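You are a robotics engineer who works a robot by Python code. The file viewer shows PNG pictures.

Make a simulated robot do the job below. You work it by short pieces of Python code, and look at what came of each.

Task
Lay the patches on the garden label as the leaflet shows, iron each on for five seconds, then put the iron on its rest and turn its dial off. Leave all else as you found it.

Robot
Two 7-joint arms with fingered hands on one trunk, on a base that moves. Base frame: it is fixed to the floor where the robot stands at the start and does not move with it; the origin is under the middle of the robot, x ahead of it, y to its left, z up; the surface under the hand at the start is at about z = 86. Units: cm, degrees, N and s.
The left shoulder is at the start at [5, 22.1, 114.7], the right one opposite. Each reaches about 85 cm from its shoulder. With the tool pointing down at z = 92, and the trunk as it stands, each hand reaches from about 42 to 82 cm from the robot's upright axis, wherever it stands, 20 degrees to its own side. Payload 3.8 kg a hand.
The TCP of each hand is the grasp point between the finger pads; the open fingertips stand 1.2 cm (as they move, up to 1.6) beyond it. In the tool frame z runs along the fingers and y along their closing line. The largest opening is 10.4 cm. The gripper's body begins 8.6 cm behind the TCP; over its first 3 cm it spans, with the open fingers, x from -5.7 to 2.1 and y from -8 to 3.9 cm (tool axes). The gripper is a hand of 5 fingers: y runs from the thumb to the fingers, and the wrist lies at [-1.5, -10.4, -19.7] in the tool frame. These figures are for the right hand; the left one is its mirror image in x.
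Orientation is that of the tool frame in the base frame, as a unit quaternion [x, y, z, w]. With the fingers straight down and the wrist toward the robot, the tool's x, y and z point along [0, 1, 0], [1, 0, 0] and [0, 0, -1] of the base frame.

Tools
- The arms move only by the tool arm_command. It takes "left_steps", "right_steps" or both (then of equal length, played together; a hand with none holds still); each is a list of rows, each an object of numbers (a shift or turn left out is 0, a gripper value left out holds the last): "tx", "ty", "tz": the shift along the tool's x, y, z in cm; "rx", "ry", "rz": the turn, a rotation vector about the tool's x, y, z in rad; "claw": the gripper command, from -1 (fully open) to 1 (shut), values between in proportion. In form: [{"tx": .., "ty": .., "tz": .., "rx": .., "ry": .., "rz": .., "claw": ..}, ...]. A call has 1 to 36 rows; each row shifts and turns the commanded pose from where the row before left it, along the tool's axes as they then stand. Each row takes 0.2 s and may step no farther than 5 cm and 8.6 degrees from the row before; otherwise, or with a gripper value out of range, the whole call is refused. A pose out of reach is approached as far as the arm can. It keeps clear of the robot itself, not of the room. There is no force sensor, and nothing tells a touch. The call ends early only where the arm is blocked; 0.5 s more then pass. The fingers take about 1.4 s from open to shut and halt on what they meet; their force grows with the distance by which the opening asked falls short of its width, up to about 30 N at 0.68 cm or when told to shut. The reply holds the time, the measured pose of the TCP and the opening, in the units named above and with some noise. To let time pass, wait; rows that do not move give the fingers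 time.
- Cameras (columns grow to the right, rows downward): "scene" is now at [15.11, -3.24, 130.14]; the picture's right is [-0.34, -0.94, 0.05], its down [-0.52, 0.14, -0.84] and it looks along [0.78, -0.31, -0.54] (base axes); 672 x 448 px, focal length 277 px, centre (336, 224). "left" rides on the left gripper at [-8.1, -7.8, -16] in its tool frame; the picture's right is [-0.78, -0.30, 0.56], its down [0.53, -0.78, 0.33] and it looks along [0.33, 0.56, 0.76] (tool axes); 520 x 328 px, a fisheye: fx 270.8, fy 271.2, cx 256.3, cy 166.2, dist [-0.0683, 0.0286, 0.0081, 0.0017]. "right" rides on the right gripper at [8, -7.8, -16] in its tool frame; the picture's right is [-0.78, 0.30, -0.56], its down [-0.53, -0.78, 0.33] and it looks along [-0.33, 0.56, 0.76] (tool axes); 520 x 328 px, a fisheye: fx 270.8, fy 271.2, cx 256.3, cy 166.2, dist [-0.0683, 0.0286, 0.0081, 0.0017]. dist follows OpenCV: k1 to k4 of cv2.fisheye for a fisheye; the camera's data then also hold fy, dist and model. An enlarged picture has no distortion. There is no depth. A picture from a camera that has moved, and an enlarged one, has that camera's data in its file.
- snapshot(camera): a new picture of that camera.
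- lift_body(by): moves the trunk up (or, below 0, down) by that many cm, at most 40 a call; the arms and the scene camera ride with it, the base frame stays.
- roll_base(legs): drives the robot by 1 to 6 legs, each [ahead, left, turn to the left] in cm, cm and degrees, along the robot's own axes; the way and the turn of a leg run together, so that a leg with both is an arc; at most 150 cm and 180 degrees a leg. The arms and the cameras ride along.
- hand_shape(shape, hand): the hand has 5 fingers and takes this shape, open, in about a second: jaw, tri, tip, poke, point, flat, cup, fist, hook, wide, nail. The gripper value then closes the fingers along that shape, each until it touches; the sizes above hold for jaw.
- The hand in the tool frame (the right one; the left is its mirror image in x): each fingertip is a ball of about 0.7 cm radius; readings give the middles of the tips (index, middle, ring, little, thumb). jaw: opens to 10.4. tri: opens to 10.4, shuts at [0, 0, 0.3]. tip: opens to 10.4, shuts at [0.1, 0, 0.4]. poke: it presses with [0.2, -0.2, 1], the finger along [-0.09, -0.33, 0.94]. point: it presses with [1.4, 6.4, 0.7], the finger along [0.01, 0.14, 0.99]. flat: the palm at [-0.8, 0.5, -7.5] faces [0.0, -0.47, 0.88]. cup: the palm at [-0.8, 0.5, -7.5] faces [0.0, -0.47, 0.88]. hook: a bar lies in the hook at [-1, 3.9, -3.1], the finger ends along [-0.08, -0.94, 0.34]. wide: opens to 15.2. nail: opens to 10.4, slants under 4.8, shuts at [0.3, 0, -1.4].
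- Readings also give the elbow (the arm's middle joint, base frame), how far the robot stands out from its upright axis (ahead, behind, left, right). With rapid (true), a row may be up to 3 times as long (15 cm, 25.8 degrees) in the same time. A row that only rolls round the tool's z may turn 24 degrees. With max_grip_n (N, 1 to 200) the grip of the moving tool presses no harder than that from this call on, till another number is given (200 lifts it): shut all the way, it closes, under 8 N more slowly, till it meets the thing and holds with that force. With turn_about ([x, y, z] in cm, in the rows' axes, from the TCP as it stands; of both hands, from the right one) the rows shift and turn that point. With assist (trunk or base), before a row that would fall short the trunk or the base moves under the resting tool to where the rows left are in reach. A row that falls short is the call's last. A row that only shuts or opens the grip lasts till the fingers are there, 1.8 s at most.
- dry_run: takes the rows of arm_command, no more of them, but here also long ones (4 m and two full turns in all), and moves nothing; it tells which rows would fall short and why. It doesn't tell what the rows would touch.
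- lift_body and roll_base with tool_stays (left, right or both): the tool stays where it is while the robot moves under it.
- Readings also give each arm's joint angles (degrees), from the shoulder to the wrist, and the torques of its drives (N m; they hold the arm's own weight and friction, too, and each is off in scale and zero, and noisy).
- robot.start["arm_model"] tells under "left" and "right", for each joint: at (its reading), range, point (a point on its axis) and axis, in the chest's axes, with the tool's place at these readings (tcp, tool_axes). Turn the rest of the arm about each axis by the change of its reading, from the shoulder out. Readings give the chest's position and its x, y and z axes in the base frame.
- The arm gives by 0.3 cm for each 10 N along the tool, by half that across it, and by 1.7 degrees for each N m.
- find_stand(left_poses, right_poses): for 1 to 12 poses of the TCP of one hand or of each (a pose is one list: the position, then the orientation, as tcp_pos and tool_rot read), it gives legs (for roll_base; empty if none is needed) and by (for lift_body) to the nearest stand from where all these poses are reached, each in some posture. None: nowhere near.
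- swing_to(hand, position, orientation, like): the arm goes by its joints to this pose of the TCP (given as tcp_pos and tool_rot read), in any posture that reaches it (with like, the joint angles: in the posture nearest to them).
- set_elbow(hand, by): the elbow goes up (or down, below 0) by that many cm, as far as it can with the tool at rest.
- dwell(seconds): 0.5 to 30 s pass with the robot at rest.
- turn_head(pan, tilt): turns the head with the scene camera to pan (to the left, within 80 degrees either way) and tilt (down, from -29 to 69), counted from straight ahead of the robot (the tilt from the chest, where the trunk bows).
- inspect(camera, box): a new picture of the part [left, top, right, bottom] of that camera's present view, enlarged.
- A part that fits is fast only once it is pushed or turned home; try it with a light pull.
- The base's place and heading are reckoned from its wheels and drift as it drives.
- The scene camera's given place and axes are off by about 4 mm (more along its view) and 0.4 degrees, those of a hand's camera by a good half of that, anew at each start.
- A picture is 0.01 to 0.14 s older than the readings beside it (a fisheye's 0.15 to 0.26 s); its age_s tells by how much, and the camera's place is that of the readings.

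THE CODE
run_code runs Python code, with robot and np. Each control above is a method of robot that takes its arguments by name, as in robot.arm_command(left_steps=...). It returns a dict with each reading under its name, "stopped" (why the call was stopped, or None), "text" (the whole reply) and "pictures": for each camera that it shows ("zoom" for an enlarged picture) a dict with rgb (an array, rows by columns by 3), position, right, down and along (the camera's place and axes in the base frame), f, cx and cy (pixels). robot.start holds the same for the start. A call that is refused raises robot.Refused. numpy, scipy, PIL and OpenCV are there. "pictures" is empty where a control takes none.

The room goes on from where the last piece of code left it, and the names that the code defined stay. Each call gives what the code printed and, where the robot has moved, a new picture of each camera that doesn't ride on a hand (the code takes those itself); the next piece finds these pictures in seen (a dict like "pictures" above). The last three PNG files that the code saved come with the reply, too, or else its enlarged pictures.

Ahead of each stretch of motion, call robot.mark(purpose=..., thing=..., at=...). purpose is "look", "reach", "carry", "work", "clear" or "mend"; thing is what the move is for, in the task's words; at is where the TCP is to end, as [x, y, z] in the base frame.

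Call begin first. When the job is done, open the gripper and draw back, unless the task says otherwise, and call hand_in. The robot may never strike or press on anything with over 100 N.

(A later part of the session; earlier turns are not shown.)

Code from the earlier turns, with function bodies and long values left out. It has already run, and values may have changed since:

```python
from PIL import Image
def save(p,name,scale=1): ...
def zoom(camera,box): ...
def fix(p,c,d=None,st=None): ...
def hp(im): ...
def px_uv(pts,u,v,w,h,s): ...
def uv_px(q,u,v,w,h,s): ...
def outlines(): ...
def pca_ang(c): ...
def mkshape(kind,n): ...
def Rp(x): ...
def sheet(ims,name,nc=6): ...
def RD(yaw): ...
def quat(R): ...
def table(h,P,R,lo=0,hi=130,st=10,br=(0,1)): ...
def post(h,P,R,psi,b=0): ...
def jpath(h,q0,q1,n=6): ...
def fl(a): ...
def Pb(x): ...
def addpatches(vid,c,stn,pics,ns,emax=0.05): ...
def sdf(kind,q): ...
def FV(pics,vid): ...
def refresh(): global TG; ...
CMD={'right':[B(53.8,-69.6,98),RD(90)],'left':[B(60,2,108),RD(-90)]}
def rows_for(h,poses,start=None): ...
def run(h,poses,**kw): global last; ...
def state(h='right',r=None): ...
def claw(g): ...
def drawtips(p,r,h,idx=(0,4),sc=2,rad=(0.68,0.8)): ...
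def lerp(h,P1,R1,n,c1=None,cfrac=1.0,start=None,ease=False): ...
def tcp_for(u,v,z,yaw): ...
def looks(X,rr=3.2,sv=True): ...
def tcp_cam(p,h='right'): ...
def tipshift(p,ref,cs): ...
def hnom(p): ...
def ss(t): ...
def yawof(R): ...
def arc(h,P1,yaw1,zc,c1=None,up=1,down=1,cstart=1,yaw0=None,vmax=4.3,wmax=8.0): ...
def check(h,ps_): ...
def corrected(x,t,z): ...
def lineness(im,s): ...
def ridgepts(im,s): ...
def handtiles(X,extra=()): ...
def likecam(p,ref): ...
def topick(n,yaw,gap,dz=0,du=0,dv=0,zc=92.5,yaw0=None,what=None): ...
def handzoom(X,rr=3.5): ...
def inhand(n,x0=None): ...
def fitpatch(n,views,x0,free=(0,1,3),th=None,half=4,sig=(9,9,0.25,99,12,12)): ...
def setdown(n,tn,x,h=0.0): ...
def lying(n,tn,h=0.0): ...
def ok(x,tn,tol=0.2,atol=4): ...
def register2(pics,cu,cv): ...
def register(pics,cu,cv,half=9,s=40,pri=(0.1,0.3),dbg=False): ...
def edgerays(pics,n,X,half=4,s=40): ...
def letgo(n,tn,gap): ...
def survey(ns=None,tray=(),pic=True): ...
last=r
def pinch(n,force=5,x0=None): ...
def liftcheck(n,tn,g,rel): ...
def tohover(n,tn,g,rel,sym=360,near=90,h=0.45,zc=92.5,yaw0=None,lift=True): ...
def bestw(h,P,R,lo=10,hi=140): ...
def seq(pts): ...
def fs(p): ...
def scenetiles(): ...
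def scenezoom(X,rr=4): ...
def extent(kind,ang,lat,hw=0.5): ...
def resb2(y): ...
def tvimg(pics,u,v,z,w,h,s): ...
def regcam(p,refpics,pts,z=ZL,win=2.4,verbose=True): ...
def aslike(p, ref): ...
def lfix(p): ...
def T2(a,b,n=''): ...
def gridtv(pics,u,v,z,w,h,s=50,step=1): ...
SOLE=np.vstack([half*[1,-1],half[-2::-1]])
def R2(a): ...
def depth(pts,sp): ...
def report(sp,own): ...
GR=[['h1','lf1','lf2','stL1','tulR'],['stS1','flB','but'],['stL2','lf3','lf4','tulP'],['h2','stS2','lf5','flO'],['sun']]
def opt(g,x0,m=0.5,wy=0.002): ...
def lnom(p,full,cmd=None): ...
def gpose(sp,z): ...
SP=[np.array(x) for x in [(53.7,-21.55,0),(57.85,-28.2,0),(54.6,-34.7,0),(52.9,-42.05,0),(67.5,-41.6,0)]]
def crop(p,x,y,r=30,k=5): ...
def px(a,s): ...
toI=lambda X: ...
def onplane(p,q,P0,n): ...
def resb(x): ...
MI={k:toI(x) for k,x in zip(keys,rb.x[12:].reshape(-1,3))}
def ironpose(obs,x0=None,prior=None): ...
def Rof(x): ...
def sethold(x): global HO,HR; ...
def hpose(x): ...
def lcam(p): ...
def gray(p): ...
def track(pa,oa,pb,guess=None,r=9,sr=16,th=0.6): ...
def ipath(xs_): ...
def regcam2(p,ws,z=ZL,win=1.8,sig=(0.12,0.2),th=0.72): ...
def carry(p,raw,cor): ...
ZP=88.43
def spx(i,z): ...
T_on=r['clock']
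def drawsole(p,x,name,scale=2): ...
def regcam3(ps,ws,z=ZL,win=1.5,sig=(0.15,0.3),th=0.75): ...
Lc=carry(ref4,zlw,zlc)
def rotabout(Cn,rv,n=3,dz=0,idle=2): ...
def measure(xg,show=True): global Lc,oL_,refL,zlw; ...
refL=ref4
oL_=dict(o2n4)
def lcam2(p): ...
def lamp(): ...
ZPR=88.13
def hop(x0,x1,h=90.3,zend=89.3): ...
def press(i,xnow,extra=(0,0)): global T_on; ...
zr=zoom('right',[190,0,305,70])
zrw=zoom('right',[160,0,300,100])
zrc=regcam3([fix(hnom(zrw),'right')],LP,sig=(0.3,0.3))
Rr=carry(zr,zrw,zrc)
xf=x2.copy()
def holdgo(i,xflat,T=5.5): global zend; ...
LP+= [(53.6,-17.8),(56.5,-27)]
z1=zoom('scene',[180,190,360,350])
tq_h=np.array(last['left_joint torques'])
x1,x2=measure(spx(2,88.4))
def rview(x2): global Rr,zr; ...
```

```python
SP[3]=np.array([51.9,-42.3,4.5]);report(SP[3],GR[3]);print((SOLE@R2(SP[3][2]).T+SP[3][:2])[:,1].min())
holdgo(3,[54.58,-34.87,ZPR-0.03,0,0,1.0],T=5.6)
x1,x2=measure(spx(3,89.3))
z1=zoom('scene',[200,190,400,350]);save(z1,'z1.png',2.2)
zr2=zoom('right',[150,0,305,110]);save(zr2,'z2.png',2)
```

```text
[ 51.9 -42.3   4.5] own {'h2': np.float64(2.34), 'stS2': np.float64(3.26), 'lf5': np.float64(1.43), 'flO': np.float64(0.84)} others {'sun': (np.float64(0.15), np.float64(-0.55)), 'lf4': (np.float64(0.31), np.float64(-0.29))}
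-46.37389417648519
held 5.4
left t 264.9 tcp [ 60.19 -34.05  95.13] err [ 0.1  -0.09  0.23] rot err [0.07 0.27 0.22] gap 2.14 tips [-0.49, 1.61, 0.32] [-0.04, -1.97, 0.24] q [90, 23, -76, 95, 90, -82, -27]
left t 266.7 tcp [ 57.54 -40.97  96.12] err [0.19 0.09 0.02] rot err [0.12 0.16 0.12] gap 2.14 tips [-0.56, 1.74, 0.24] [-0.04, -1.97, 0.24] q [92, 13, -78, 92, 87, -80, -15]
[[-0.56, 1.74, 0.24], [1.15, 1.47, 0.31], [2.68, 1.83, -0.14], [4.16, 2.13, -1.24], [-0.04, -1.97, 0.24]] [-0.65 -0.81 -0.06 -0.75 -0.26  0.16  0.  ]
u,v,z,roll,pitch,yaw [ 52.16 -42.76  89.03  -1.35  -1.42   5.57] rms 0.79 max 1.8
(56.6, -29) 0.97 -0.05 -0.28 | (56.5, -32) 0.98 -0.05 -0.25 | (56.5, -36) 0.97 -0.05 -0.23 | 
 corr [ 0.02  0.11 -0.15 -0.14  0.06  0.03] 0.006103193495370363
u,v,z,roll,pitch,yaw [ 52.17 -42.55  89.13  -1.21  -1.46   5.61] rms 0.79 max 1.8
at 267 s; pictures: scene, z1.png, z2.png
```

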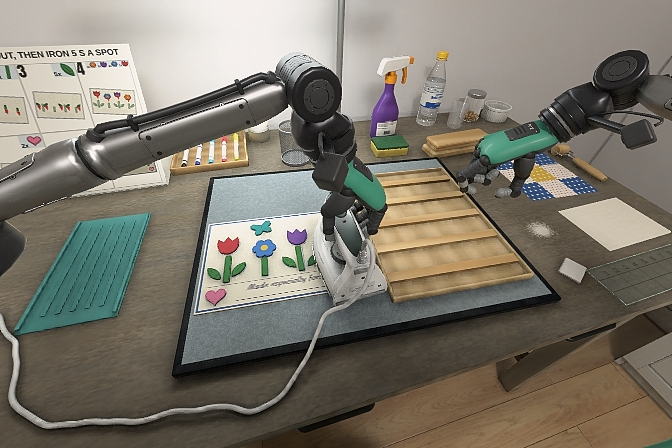

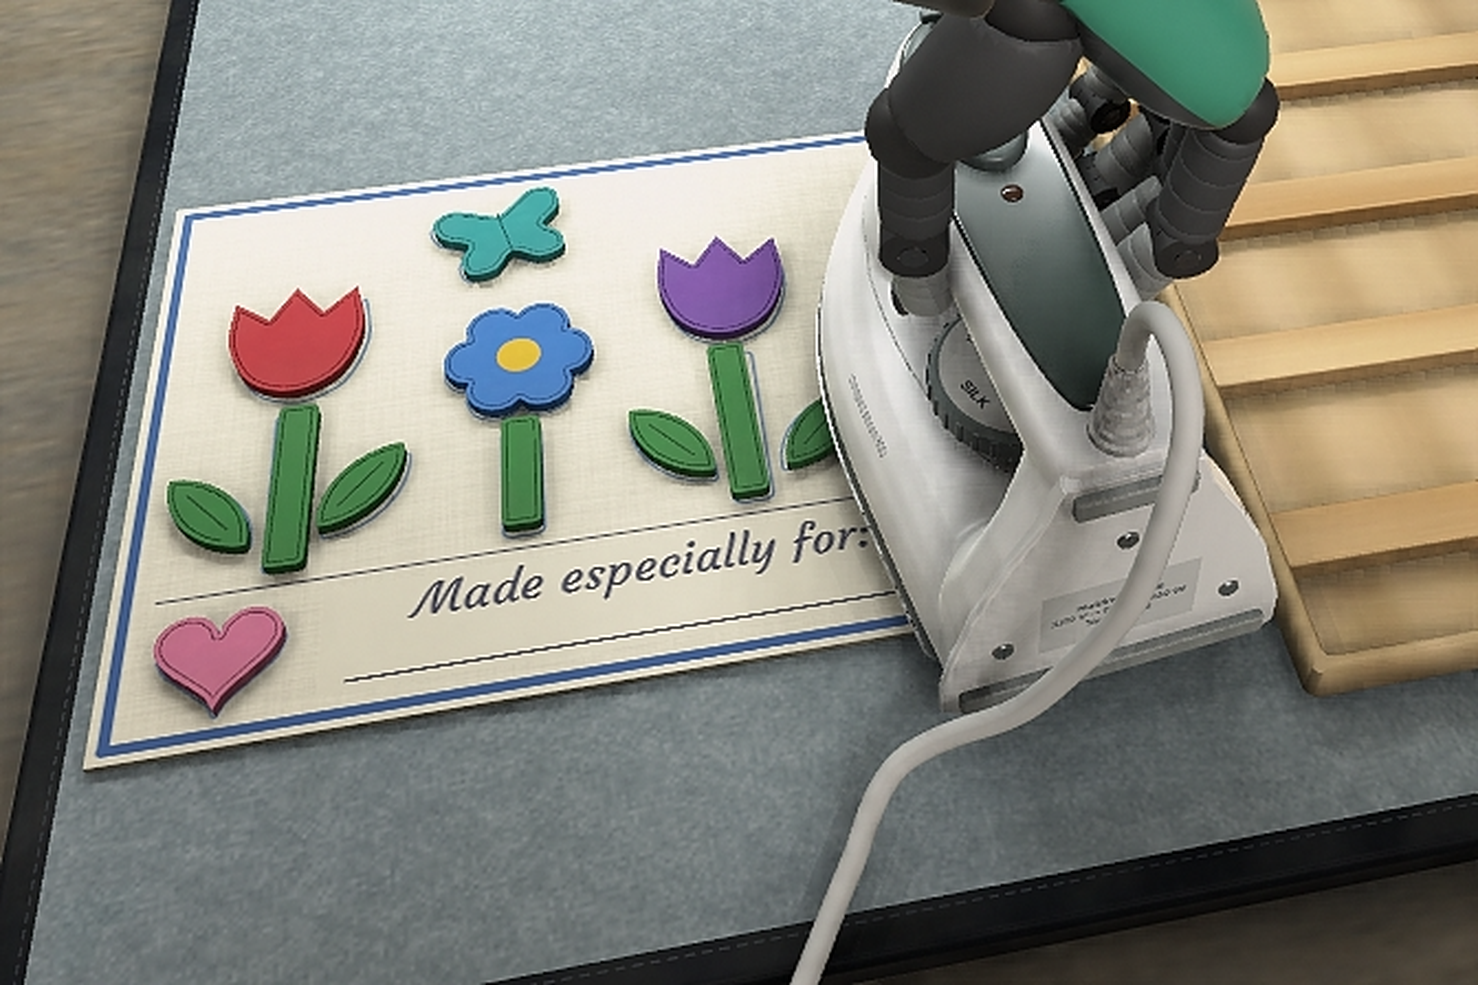

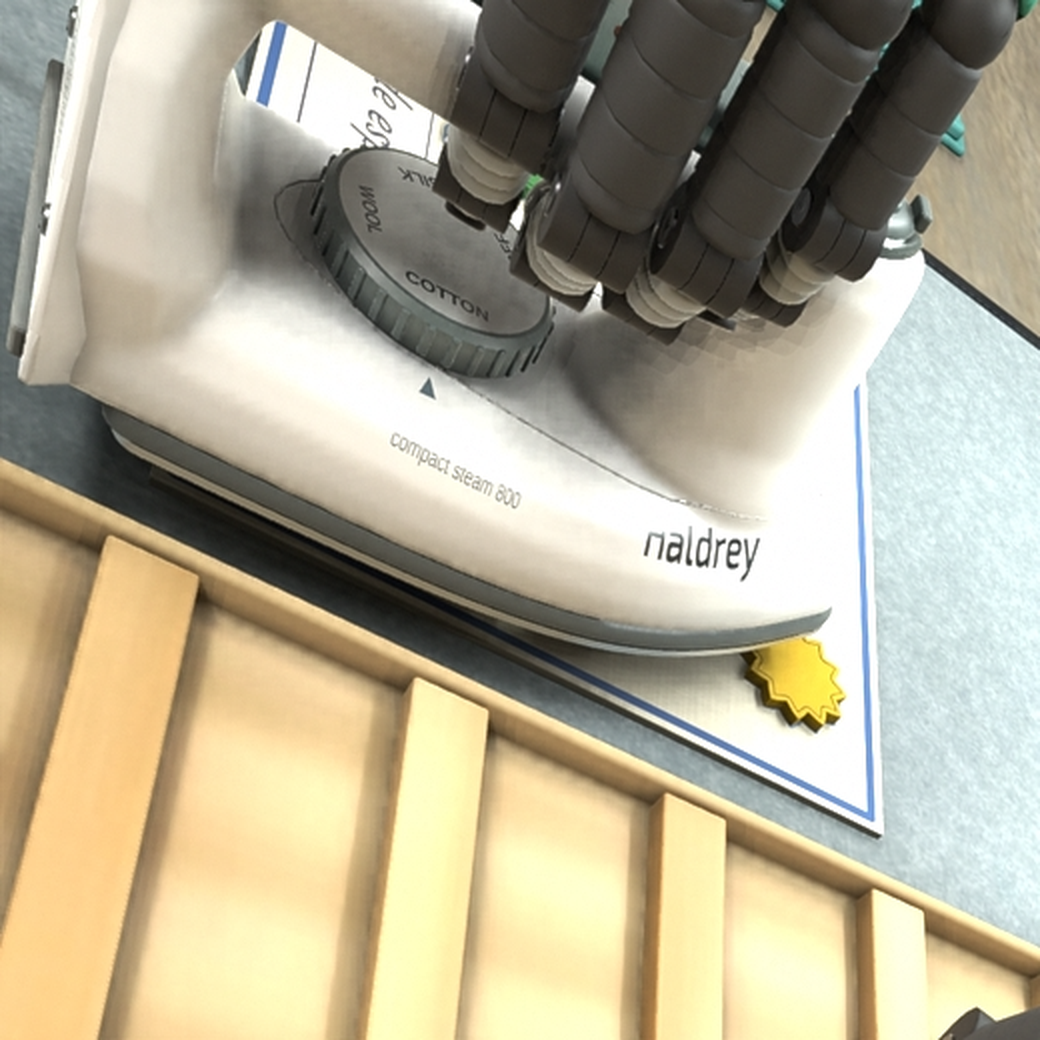

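```python
MI['scL']=MI['scR']*[1,-1,1]
LP+=[(56.6,-22.5)][:0]
zw=zoom('scene',[185,195,385,325]);zwc=regcam2(fs(zw),LP);Sc=carry(z1,zw,zwc)
on={k:px(v,2.2) for k,v in dict(lamp=(1012,193),scU=(1128,540),scR=(1228,588),scL=(1004,651),pTL=(1041,601),pTR=(1194,558),pBR=(1198,608),cL=(851,379),oL=(884,453),Ss=(966,386),Ks=(984,405)).items()}
orr={k:px(v,2) for k,v in dict(H=(646,558),y=(759,543),ptr=(428,390),cR=(393,438),oR=(517,500),N=(483,316)).items()}
Rr2=carry(zr2,zr,Rr)
xg=spx(3,89.3)
ironpose([(Sc,on)],xg);ironpose([(Sc,on),(Rr2,orr)],xg);xb=ironpose([(Sc,on),(Rr2,orr),(Lc,oL_)],xg)
drawsole(Rr2,xb,'z1.png');save(refL,'z2.png',1.8);print({k:(v*1.8).round() for k,v in oL_.items()})
```

```text
(56.6, -29) 0.96 -0.0 -0.0 | (56.5, -32) 0.96 -0.0 -0.0 | (56.5, -36) 0.94 -0.0 -0.0 | (72.9, -17.8) 0.96 0.03 -0.0 | (53.7, -17.8) 0.96 -0.0 -0.0 | (56.6, -26.5) 0.96 -0.0 -0.0 | (53.6, -17.8) 0.96 -0.0 -0.0 | (56.5, -27) 0.96 -0.0 -0.0 | 
 corr [-0.01 -0.02  0.01 -0.02  0.   -0.02]
u,v,z,roll,pitch,yaw [ 51.94 -42.52  89.39  -2.25  -0.88   5.25] rms 0.83 max 3.0
u,v,z,roll,pitch,yaw [ 52.01 -42.56  89.33  -2.58  -1.03   5.23] rms 0.82 max 3.0
u,v,z,roll,pitch,yaw [ 52.01 -42.51  89.37  -1.55  -0.98   5.29] rms 1.26 max 4.0
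{'cL': array([335., 639.]), 'oL': array([435., 555.]), 'footL': array([571., 193.]), 'Ss': array([324., 475.]), 'lamp': array([ 75., 485.])}
at 267 s; pictures: z1.png, z2.png
```

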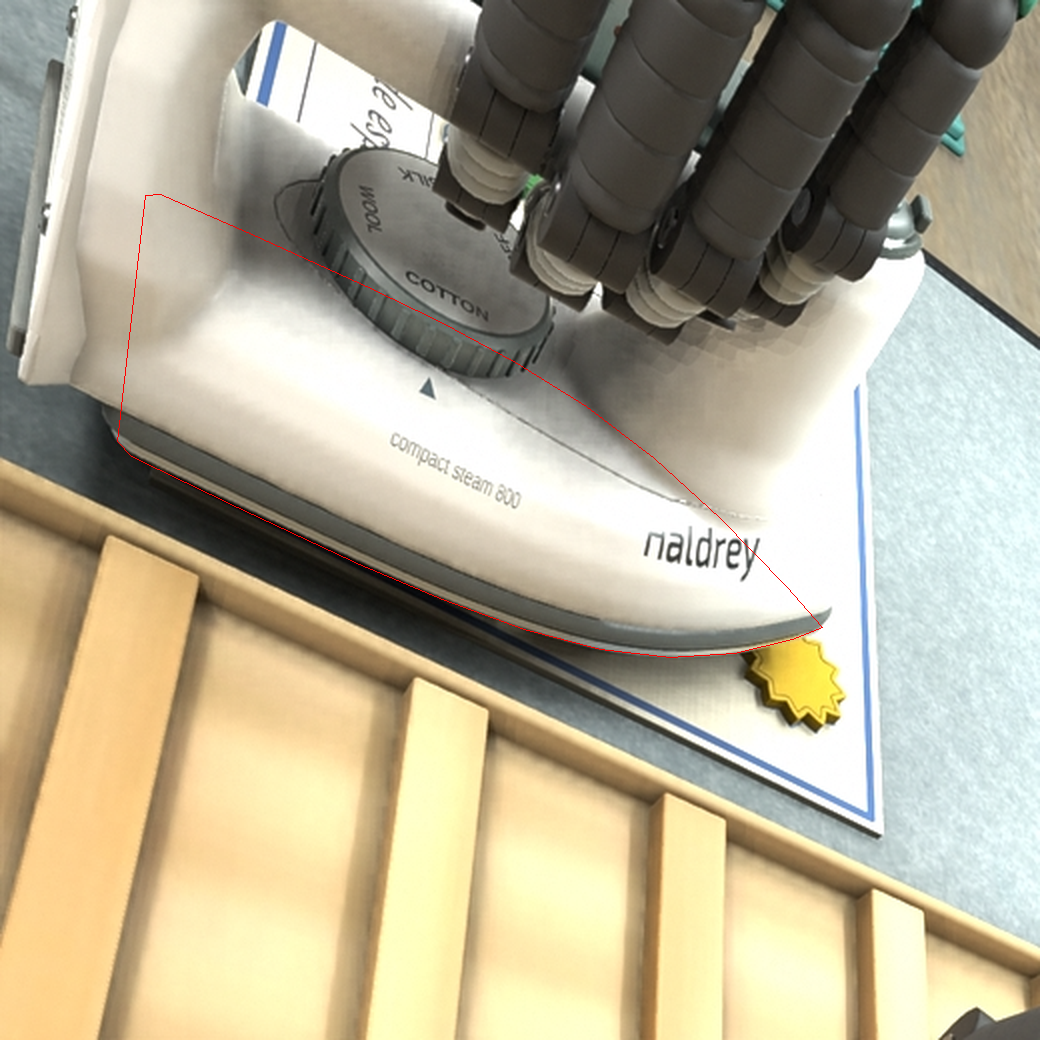

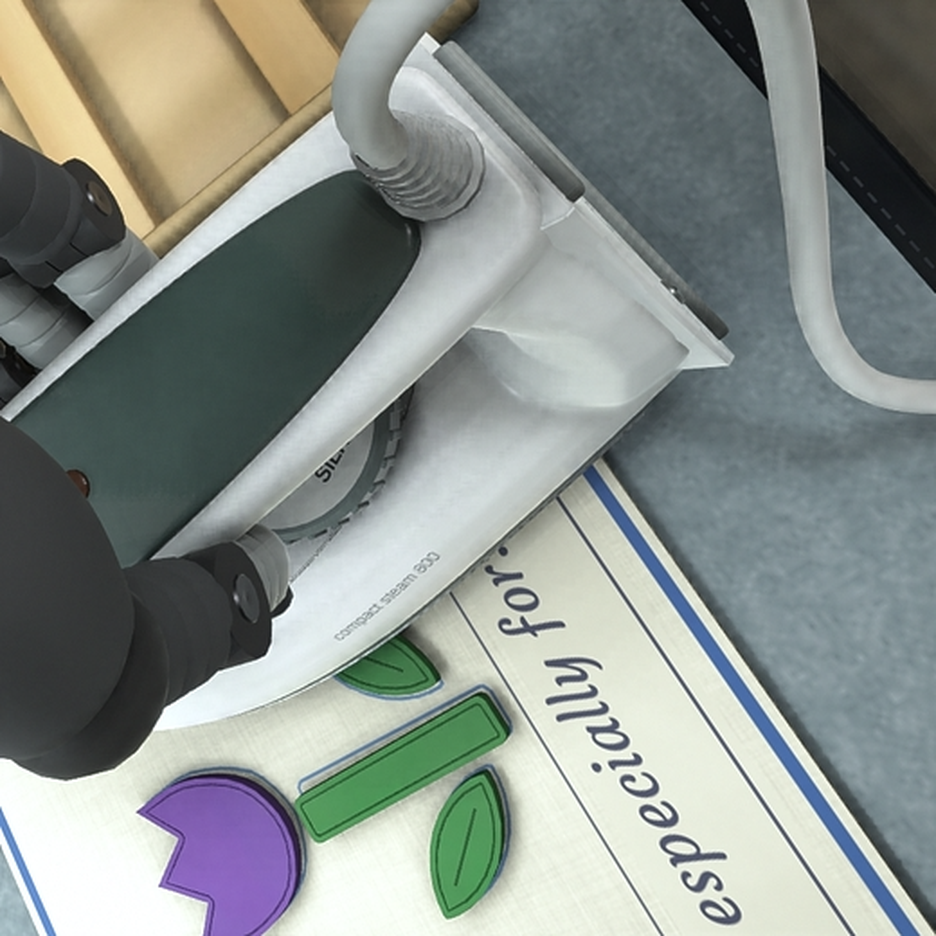

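```python
SP[3]=np.array([51.9,-42.2,2.0]);report(SP[3],GR[3])
tq_h=np.array(last['left_joint torques'])
press(3,np.array([52.08,-42.53,89.33,-1.6,-1.0,5.4]))
x1,x2=measure(spx(3,88.4))
def rview(x2,box=[150,0,305,110]):
    global zr
    zr=zoom('right',box);Rn=carry(zr,zrw,zrc)
    xf=x2.copy();xf[2:5]=[88.43,0,0];drawsole(Rn,xf,'z1.png');save(refL,'z2.png',1.8)
zrw,zrc=zr,Rr
rview(x2);report(np.array([x2[0],x2[1],x2[5]]),GR[3])
```

```text
[ 51.9 -42.2   2. ] own {'h2': np.float64(2.35), 'stS2': np.float64(2.95), 'lf5': np.float64(1.73), 'flO': np.float64(0.48)} others {'sun': (np.float64(0.19), np.float64(-0.15)), 'lf4': (np.float64(0.2), np.float64(-0.56))}
left t 268.1 tcp [ 57.27 -41.21  94.97] err [-0.1   0.01  0.17] rot err [-0.15 -0.02  0.14] gap 2.14 tips [-0.48, 1.63, 0.32] [-0.03, -1.76, 0.21] q [93, 11, -79, 90, 89, -81, -19]
[[-0.48, 1.63, 0.32], [1.08, 1.29, 0.27], [2.69, 1.7, -0.14], [4.31, 2.05, -1.28], [-0.03, -1.76, 0.21]] [-1.56  0.01 -2.45 -0.2   0.08 -0.42 -0.02]
u,v,z,roll,pitch,yaw [ 52.02 -42.44  87.85   0.37  -0.45   2.3 ] rms 0.74 max 1.6
(56.6, -29) 0.98 0.03 -0.28 | (56.5, -32) 0.98 0.03 -0.25 | (56.5, -36) 0.95 0.03 -0.2 | 
 corr [ 0.04  0.05 -0.23 -0.11  0.09  0.  ] 0.010111002589773932
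u,v,z,roll,pitch,yaw [ 51.94 -42.25  88.03   0.5   -0.44   2.34] rms 0.74 max 1.6
[ 51.94 -42.25   2.34] own {'h2': np.float64(2.3), 'stS2': np.float64(2.96), 'lf5': np.float64(1.73), 'flO': np.float64(0.52)} others {'sun': (np.float64(0.21), np.float64(-0.07)), 'lf4': (np.float64(0.21), np.float64(-0.56))}
at 268 s; pictures: scene, z1.png, z2.png
```

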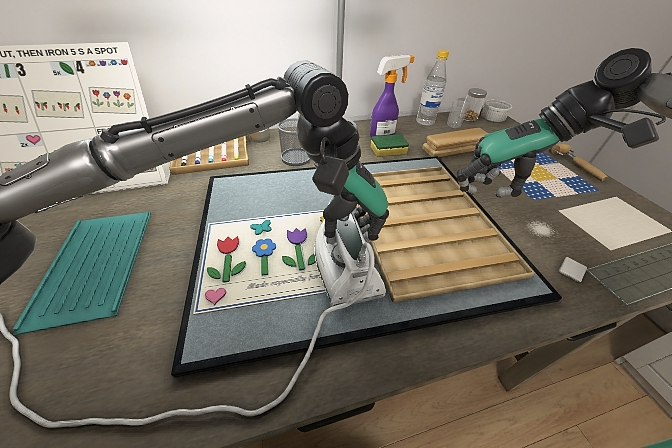

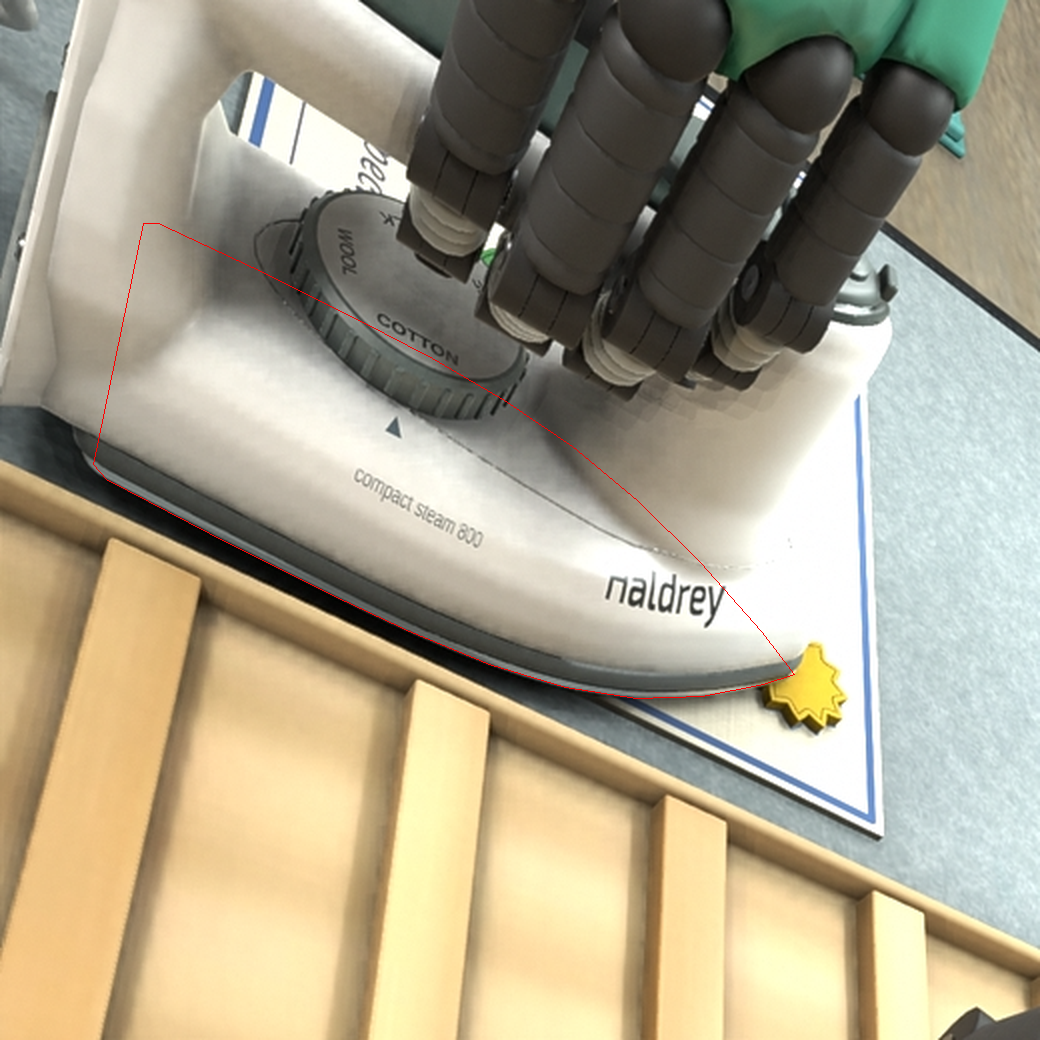

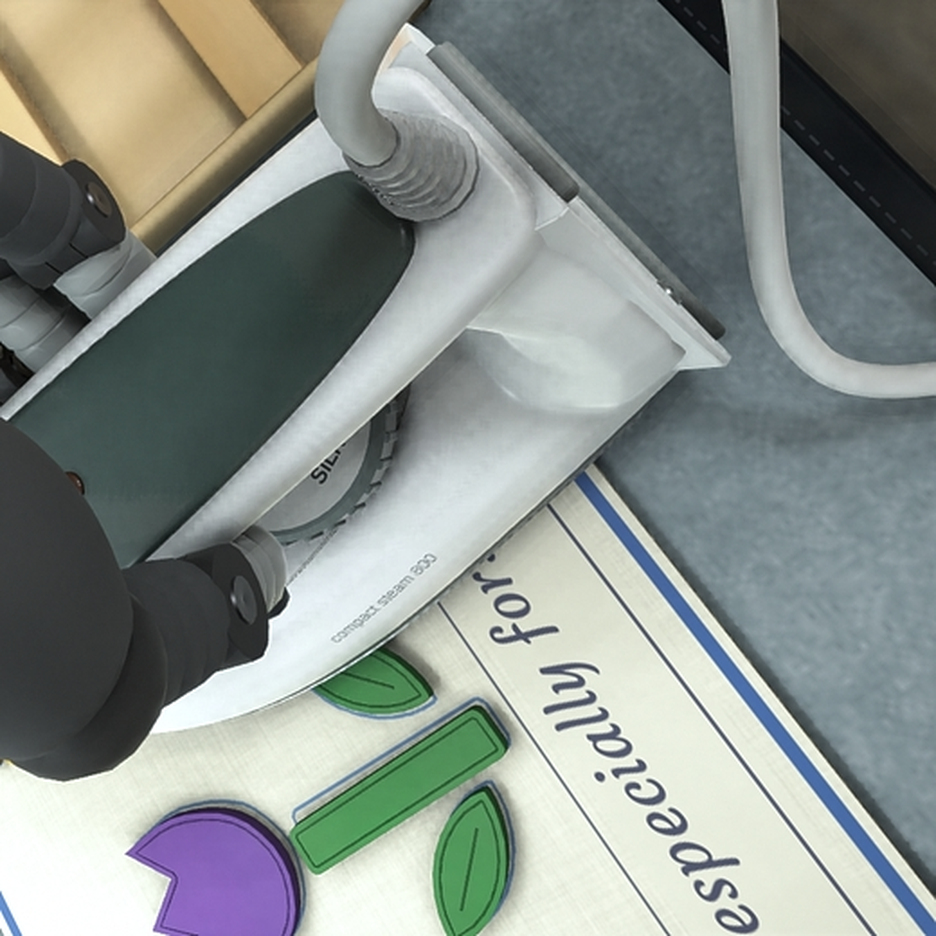

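```python
SP[4]=np.array([67.45,-41.4,0.0]);report(SP[4],GR[4])
holdgo(4,[51.92,-42.25,ZPR-0.03,0,0,2.3],T=5.6)
LP+=[(56.5,-34)]
x1,x2=measure(spx(4,89.3))
z1=zoom('scene',[200,170,400,330]);save(z1,'z1.png',2.2)
zr2=zoom('right',[170,0,345,125]);save(zr2,'z2.png',2);save(refL,'z3.png',1.8)
```

```text
[ 67.45 -41.4    0.  ] own {'sun': np.float64(0.85)} others {}
held 5.4
left t 273.0 tcp [ 57.25 -41.22  94.94] err [-0.12  0.01  0.14] rot err [-0.04 -0.02  0.15] gap 2.14 tips [-0.48, 1.63, 0.32] [-0.03, -1.76, 0.21] q [93, 11, -79, 90, 89, -81, -19]
left t 275.2 tcp [ 73.03 -40.66  95.96] err [ 0.1  -0.07 -0.04] rot err [0.29 0.11 0.11] gap 2.14 tips [-0.48, 1.63, 0.32] [-0.03, -1.76, 0.21] q [100, -12, -82, 28, 99, -84, -59]
[[-0.48, 1.63, 0.32], [1.14, 1.36, 0.13], [2.79, 1.7, -0.08], [4.33, 2.12, -1.29], [-0.03, -1.76, 0.21]] [ 4.25  1.81 -5.63  0.56  0.51 -0.42  0.07]
u,v,z,roll,pitch,yaw [ 67.9  -41.85  88.8   -1.62  -2.66  -0.73] rms 2.06 max 5.1
Traceback (most recent call last):
  File "code127", line 4, in <module>
    x1,x2=measure(spx(4,89.3))
          ~~~~~~~^^^^^^^^^^^^^
  File "code117", line 14, in measure
    Lc=carry(new,zlw,regcam3([lcam2(zlw),lcam2(zlw2)],LP,sig=(0.3,0.4)));x2=ironpose([(Lc,o)],xg)
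                     ~~~~~~~^^^^^^^^^^^^^^^^^^^^^^^^^^^^^^^^^^^^^^^^^^^
  File "code116", line 21, in regcam3
    r=least_squares(res,np.zeros(6),loss='soft_l1');print('\n corr',r.x,np.abs(r.fun[:-6]).max()*0.04)
                                                                        ~~~~~~~~~~~~~~~~~~~~~~^^
ValueError: zero-size array to reduction operation maximum which has no identity
at 275 s; pictures: scene, 1033_zoom.png, 1034_zoom.png, 1035_zoom.png
```

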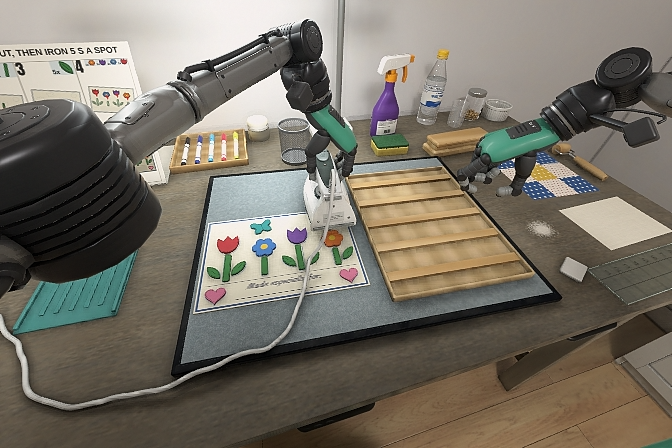

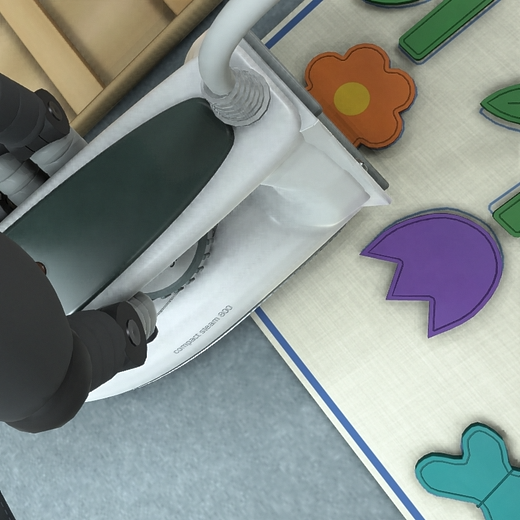

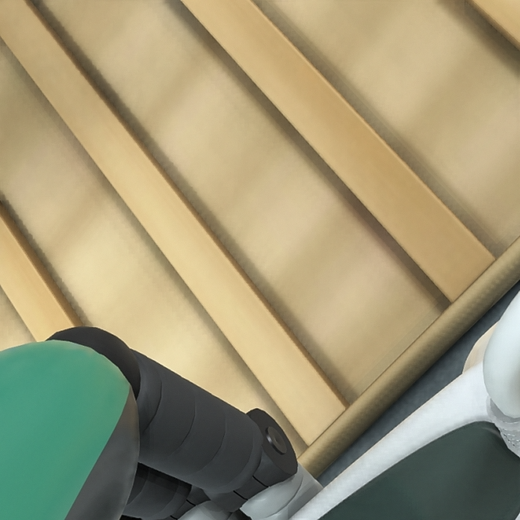

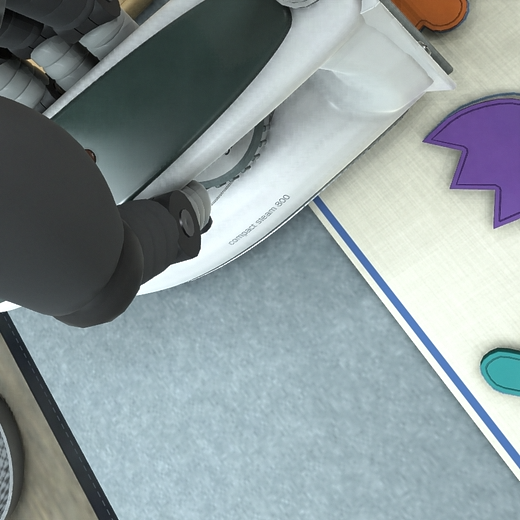

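```python
z1=zoom('scene',[280,150,385,245]);save(z1,'z1.png',2.2)
zr2=zoom('right',[200,0,365,135]);save(zr2,'z2.png',2);save(refL,'z3.png',1.8)
```

```text
at 275 s; pictures: z1.png, z2.png, z3.png
```

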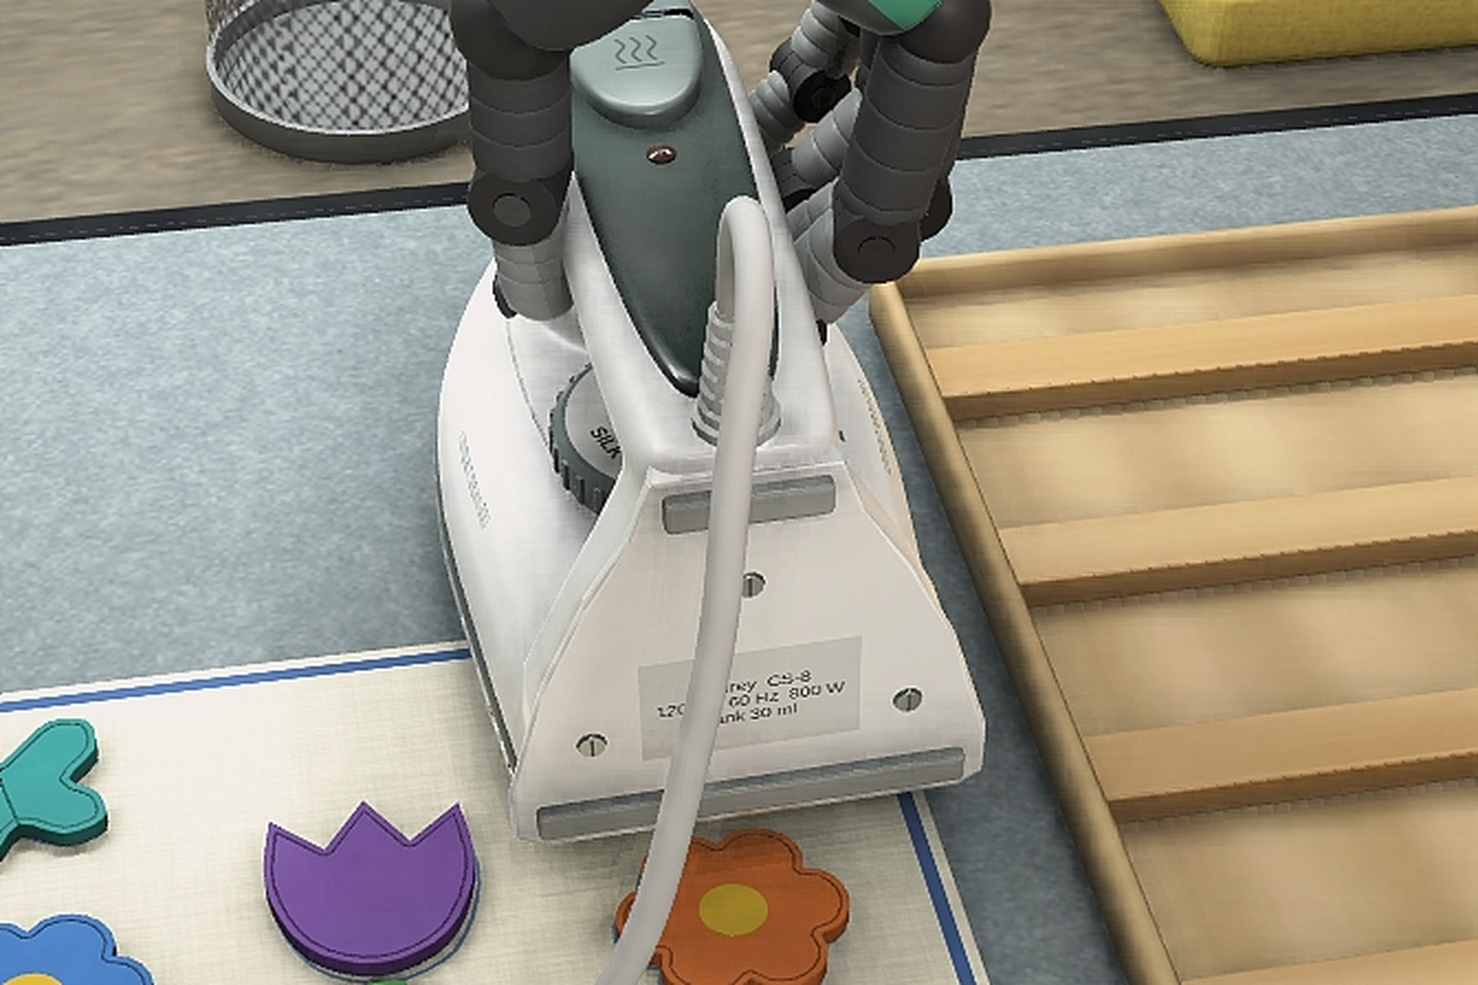

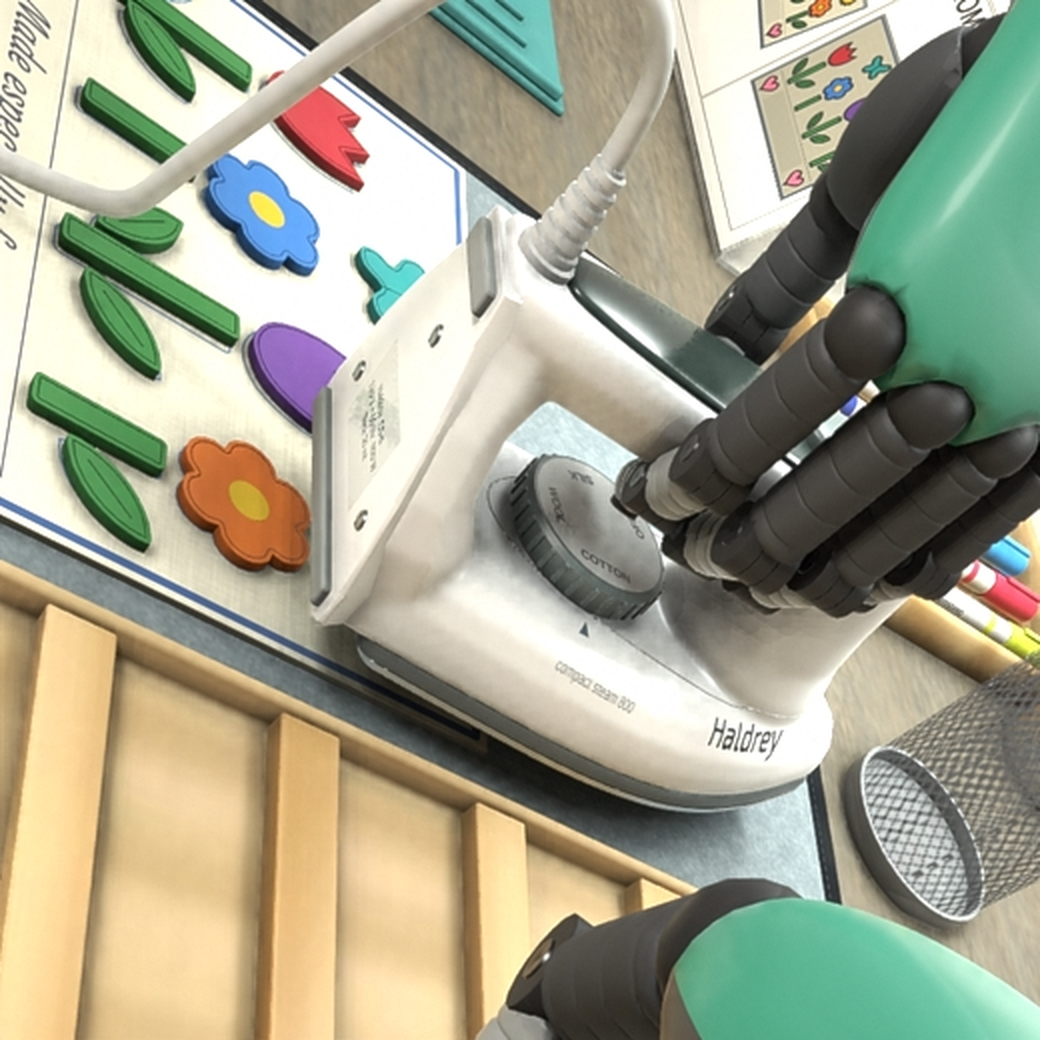

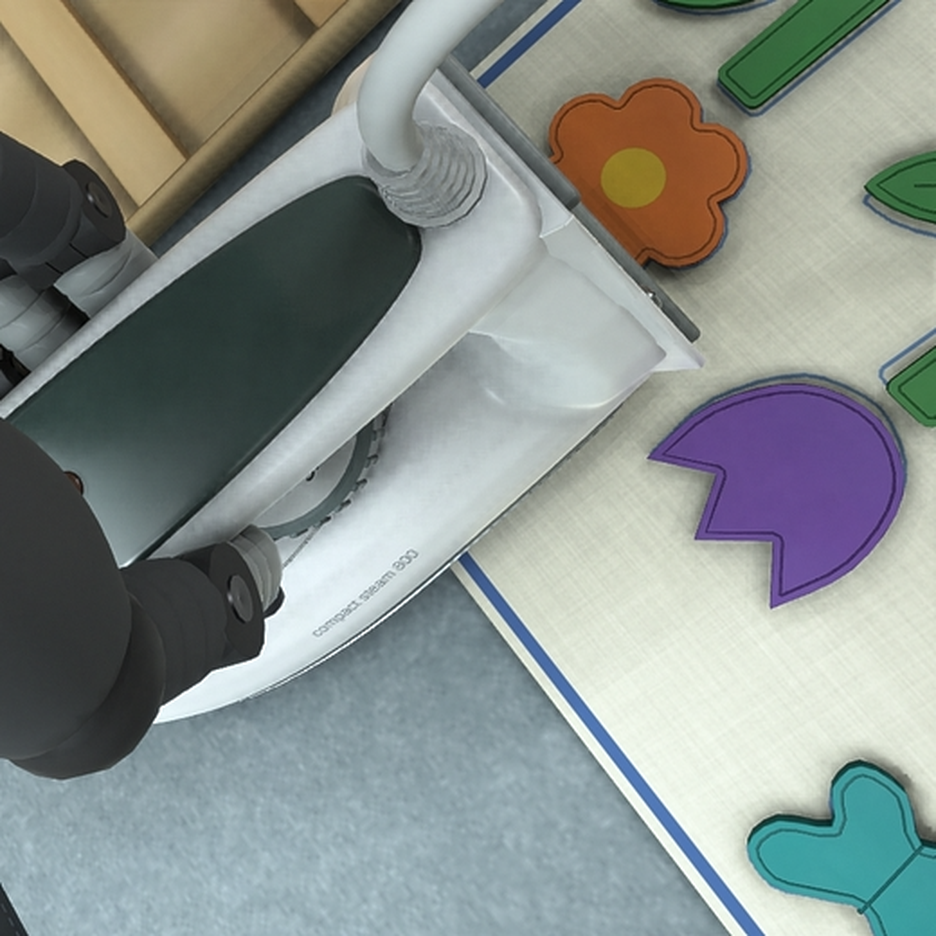

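```python
zw=zoom('scene',[185,195,385,325]);zwc=regcam2(fs(zw),LP);Sc=carry(z1,zw,zwc)
on={k:px(v,2.2) for k,v in dict(lamp=(661,155),steam=(639,66),scU=(752,584),scR=(907,699),scL=(592,745),pTL=(638,665),pTR=(861,636),pBR=(859,727),cL=(460,435),oL=(486,524),Ss=(598,434)).items()}
orr={k:px(v,2) for k,v in dict(H=(709,745),y=(782,731),ptr=(584,631),cR=(558,666),oR=(631,708),N=(625,579),scU=(436,336),scR=(361,520),scL=(360,370)).items()}
zrw=zoom('right',[160,0,300,100]);zrc=regcam3([fix(hnom(zrw),'right')],LP,sig=(0.3,0.3));Rr2=carry(zr2,zrw,zrc)
oL_={k:v for k,v in oL_.items() if k in('cL','oL','footL','lamp')};oL_['heelL']=px((702,366),1.8);print({k:(v*1.8).round() for k,v in oL_.items()})
xg=spx(4,89.3)
ironpose([(lcam(refL),oL_)],xg);ironpose([(Sc,on)],xg);ironpose([(Rr2,orr)],xg);xb=ironpose([(Sc,on),(Rr2,orr)],xg)
drawsole(Rr2,xb,'z1.png')
```

```text
(53.6, -44.9) 0.97 -0.0 -0.0 | (56.6, -29) 0.95 -0.0 -0.0 | (56.5, -32) 0.95 -0.0 -0.0 | (56.5, -36) 0.9 -0.0 -0.0 | (72.9, -17.8) 0.95 0.03 -0.0 | (53.7, -17.8) 0.96 -0.0 -0.0 | (56.6, -26.5) 0.95 -0.0 -0.0 | (53.6, -17.8) 0.96 -0.0 -0.0 | (56.5, -27) 0.95 -0.0 -0.0 | (56.5, -34) 0.83 -0.0 -0.0 | 
 corr [-0.01 -0.02  0.01 -0.02  0.   -0.01]
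(53.6, -44.9) 0.85 0.1 0.42 | (56.6, -29) 0.92 0.07 0.72 | (56.5, -32) 0.78 0.07 0.68 | (56.5, -36) 0.9 0.1 0.6 | (56.5, -27) 0.89 0.07 0.75 | 
 corr [-0.19  0.07  0.05 -0.26 -0.06  0.07] 0.012977156773146703
{'cL': array([313., 636.]), 'oL': array([413., 553.]), 'footL': array([568., 201.]), 'lamp': array([ 69., 486.]), 'heelL': array([702., 366.])}
u,v,z,roll,pitch,yaw [ 68.01 -42.04  88.82  -2.66  -3.45  -0.18] rms 0.98 max 1.9
u,v,z,roll,pitch,yaw [ 67.64 -41.76  89.11  -2.17  -1.93  -0.68] rms 0.98 max 3.1
u,v,z,roll,pitch,yaw [ 67.69 -41.85  89.12  -2.1   -1.62  -0.64] rms 0.3 max 0.6
u,v,z,roll,pitch,yaw [ 67.74 -41.78  89.04  -2.19  -1.87  -0.72] rms 0.82 max 3.3
at 275 s; pictures: z1.png
```

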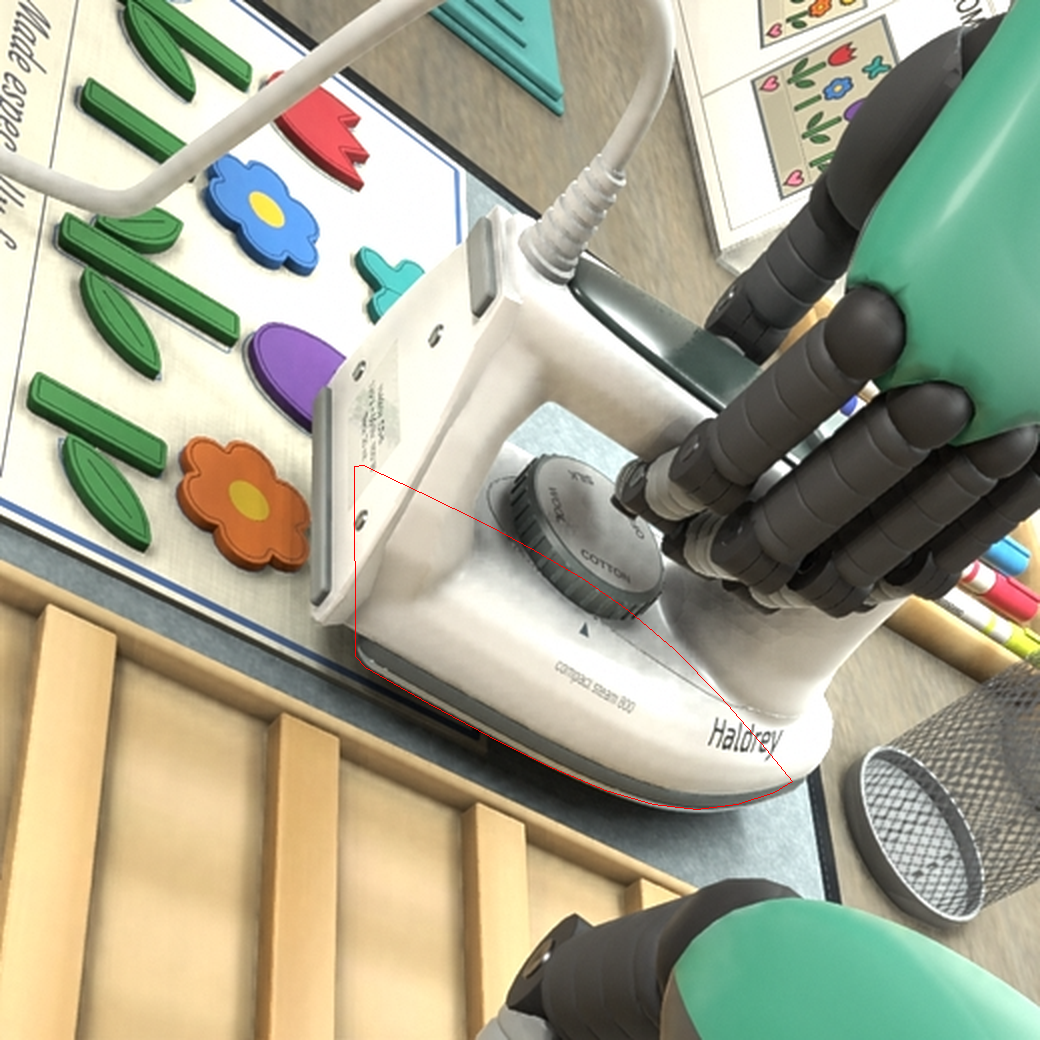

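```python
tq_h=np.array(last['left_joint torques'])
xnow=np.array([67.72,-41.8,89.1,-2.05,-2.0,-0.7]);sethold(xnow);xs_=[]
for f_,z in [(0.6,89.05),(1,88.8),(1,88.4),(1,88.12),(1,88.12),(1,88.12)]:
    t=spx(4,z);t[4]=-0.2;x=xnow+(t-xnow)*f_;x[2]=z;xs_.append(x)
r=run('left',ipath(xs_));T_on=r['clock']-0.5
state('left');print(last['left_fingertips'],np.array(last['left_joint torques'])-tq_h)
def meas2():
    global z1,zr2,on,orr,Rr2,Sc
    n1=zoom('scene',[280,150,385,245]);n2=zoom('right',[200,0,365,135])
    on=track(z1,on,n1,r=8,sr=22);orr=track(zr2,orr,n2,r=8,sr=16);z1,zr2=n1,n2
    zw=zoom('scene',[185,195,385,325]);zwc=regcam2(fs(zw),LP[:7]);Sc=carry(z1,zw,zwc)
    zrw=zoom('right',[160,0,300,100]);zrc=regcam3([fix(hnom(zrw),'right')],LP[:7],sig=(0.3,0.3));Rr2=carry(zr2,zrw,zrc)
    ironpose([(Sc,on)],xg);ironpose([(Rr2,orr)],xg);return ironpose([(Sc,on),(Rr2,orr)],xg)
xb=meas2();xf=xb.copy();xf[2:5]=[88.43,0,0];drawsole(Rr2,xf,'z1.png');report(np.array([xb[0],xb[1],xb[5]]),GR[4])
```

```text
left t 276.5 tcp [ 72.91 -40.27  94.83] err [ 0.04  0.1  -0.07] rot err [0.02 0.13 0.02] gap 2.14 tips [-0.48, 1.63, 0.32] [-0.03, -1.76, 0.21] q [100, -17, -81, 18, 98, -86, -62]
[[-0.48, 1.63, 0.32], [1.11, 1.18, 0.1], [2.73, 1.7, -0.09], [4.33, 2.12, -1.29], [-0.03, -1.76, 0.21]] [-2.27 -1.36 -1.74 -0.16  0.05 -0.46 -0.04]
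lost steam 0.77; lost cL 0.86; lost H 0.62; lost ptr 0.81; lost cR 0.79; lost oR 0.68; lost N 0.95; (53.6, -44.9) 0.97 -0.0 -0.0 | (56.6, -29) 0.95 -0.0 -0.0 | (56.5, -32) 0.96 -0.0 -0.0 | (56.5, -36) 0.9 -0.0 -0.0 | (72.9, -17.8) 0.96 0.03 -0.0 | (53.7, -17.8) 0.96 0.03 -0.0 | 
 corr [-0.01 -0.    0.   -0.   -0.   -0.04]
(53.6, -44.9) 0.84 0.1 0.38 | (56.6, -29) 0.91 0.1 0.65 | (56.5, -32) 0.93 0.1 0.6 | (56.5, -36) 0.91 0.1 0.53 | 
 corr [-0.16  0.04  0.05 -0.23 -0.07 -0.  ] 0.010294464073680842
u,v,z,roll,pitch,yaw [ 67.14 -41.38  88.41  -0.24   0.75   0.3 ] rms 0.98 max 2.9
u,v,z,roll,pitch,yaw [ 67.58 -41.03  88.35   0.55  -2.92   1.62] rms 1.25 max 2.4
u,v,z,roll,pitch,yaw [ 67.31 -41.39  88.45  -0.44  -1.72   1.37] rms 2.3 max 5.2
[ 67.31 -41.39   1.37] own {'sun': np.float64(0.99)} others {}
at 277 s; pictures: scene, z1.png
```

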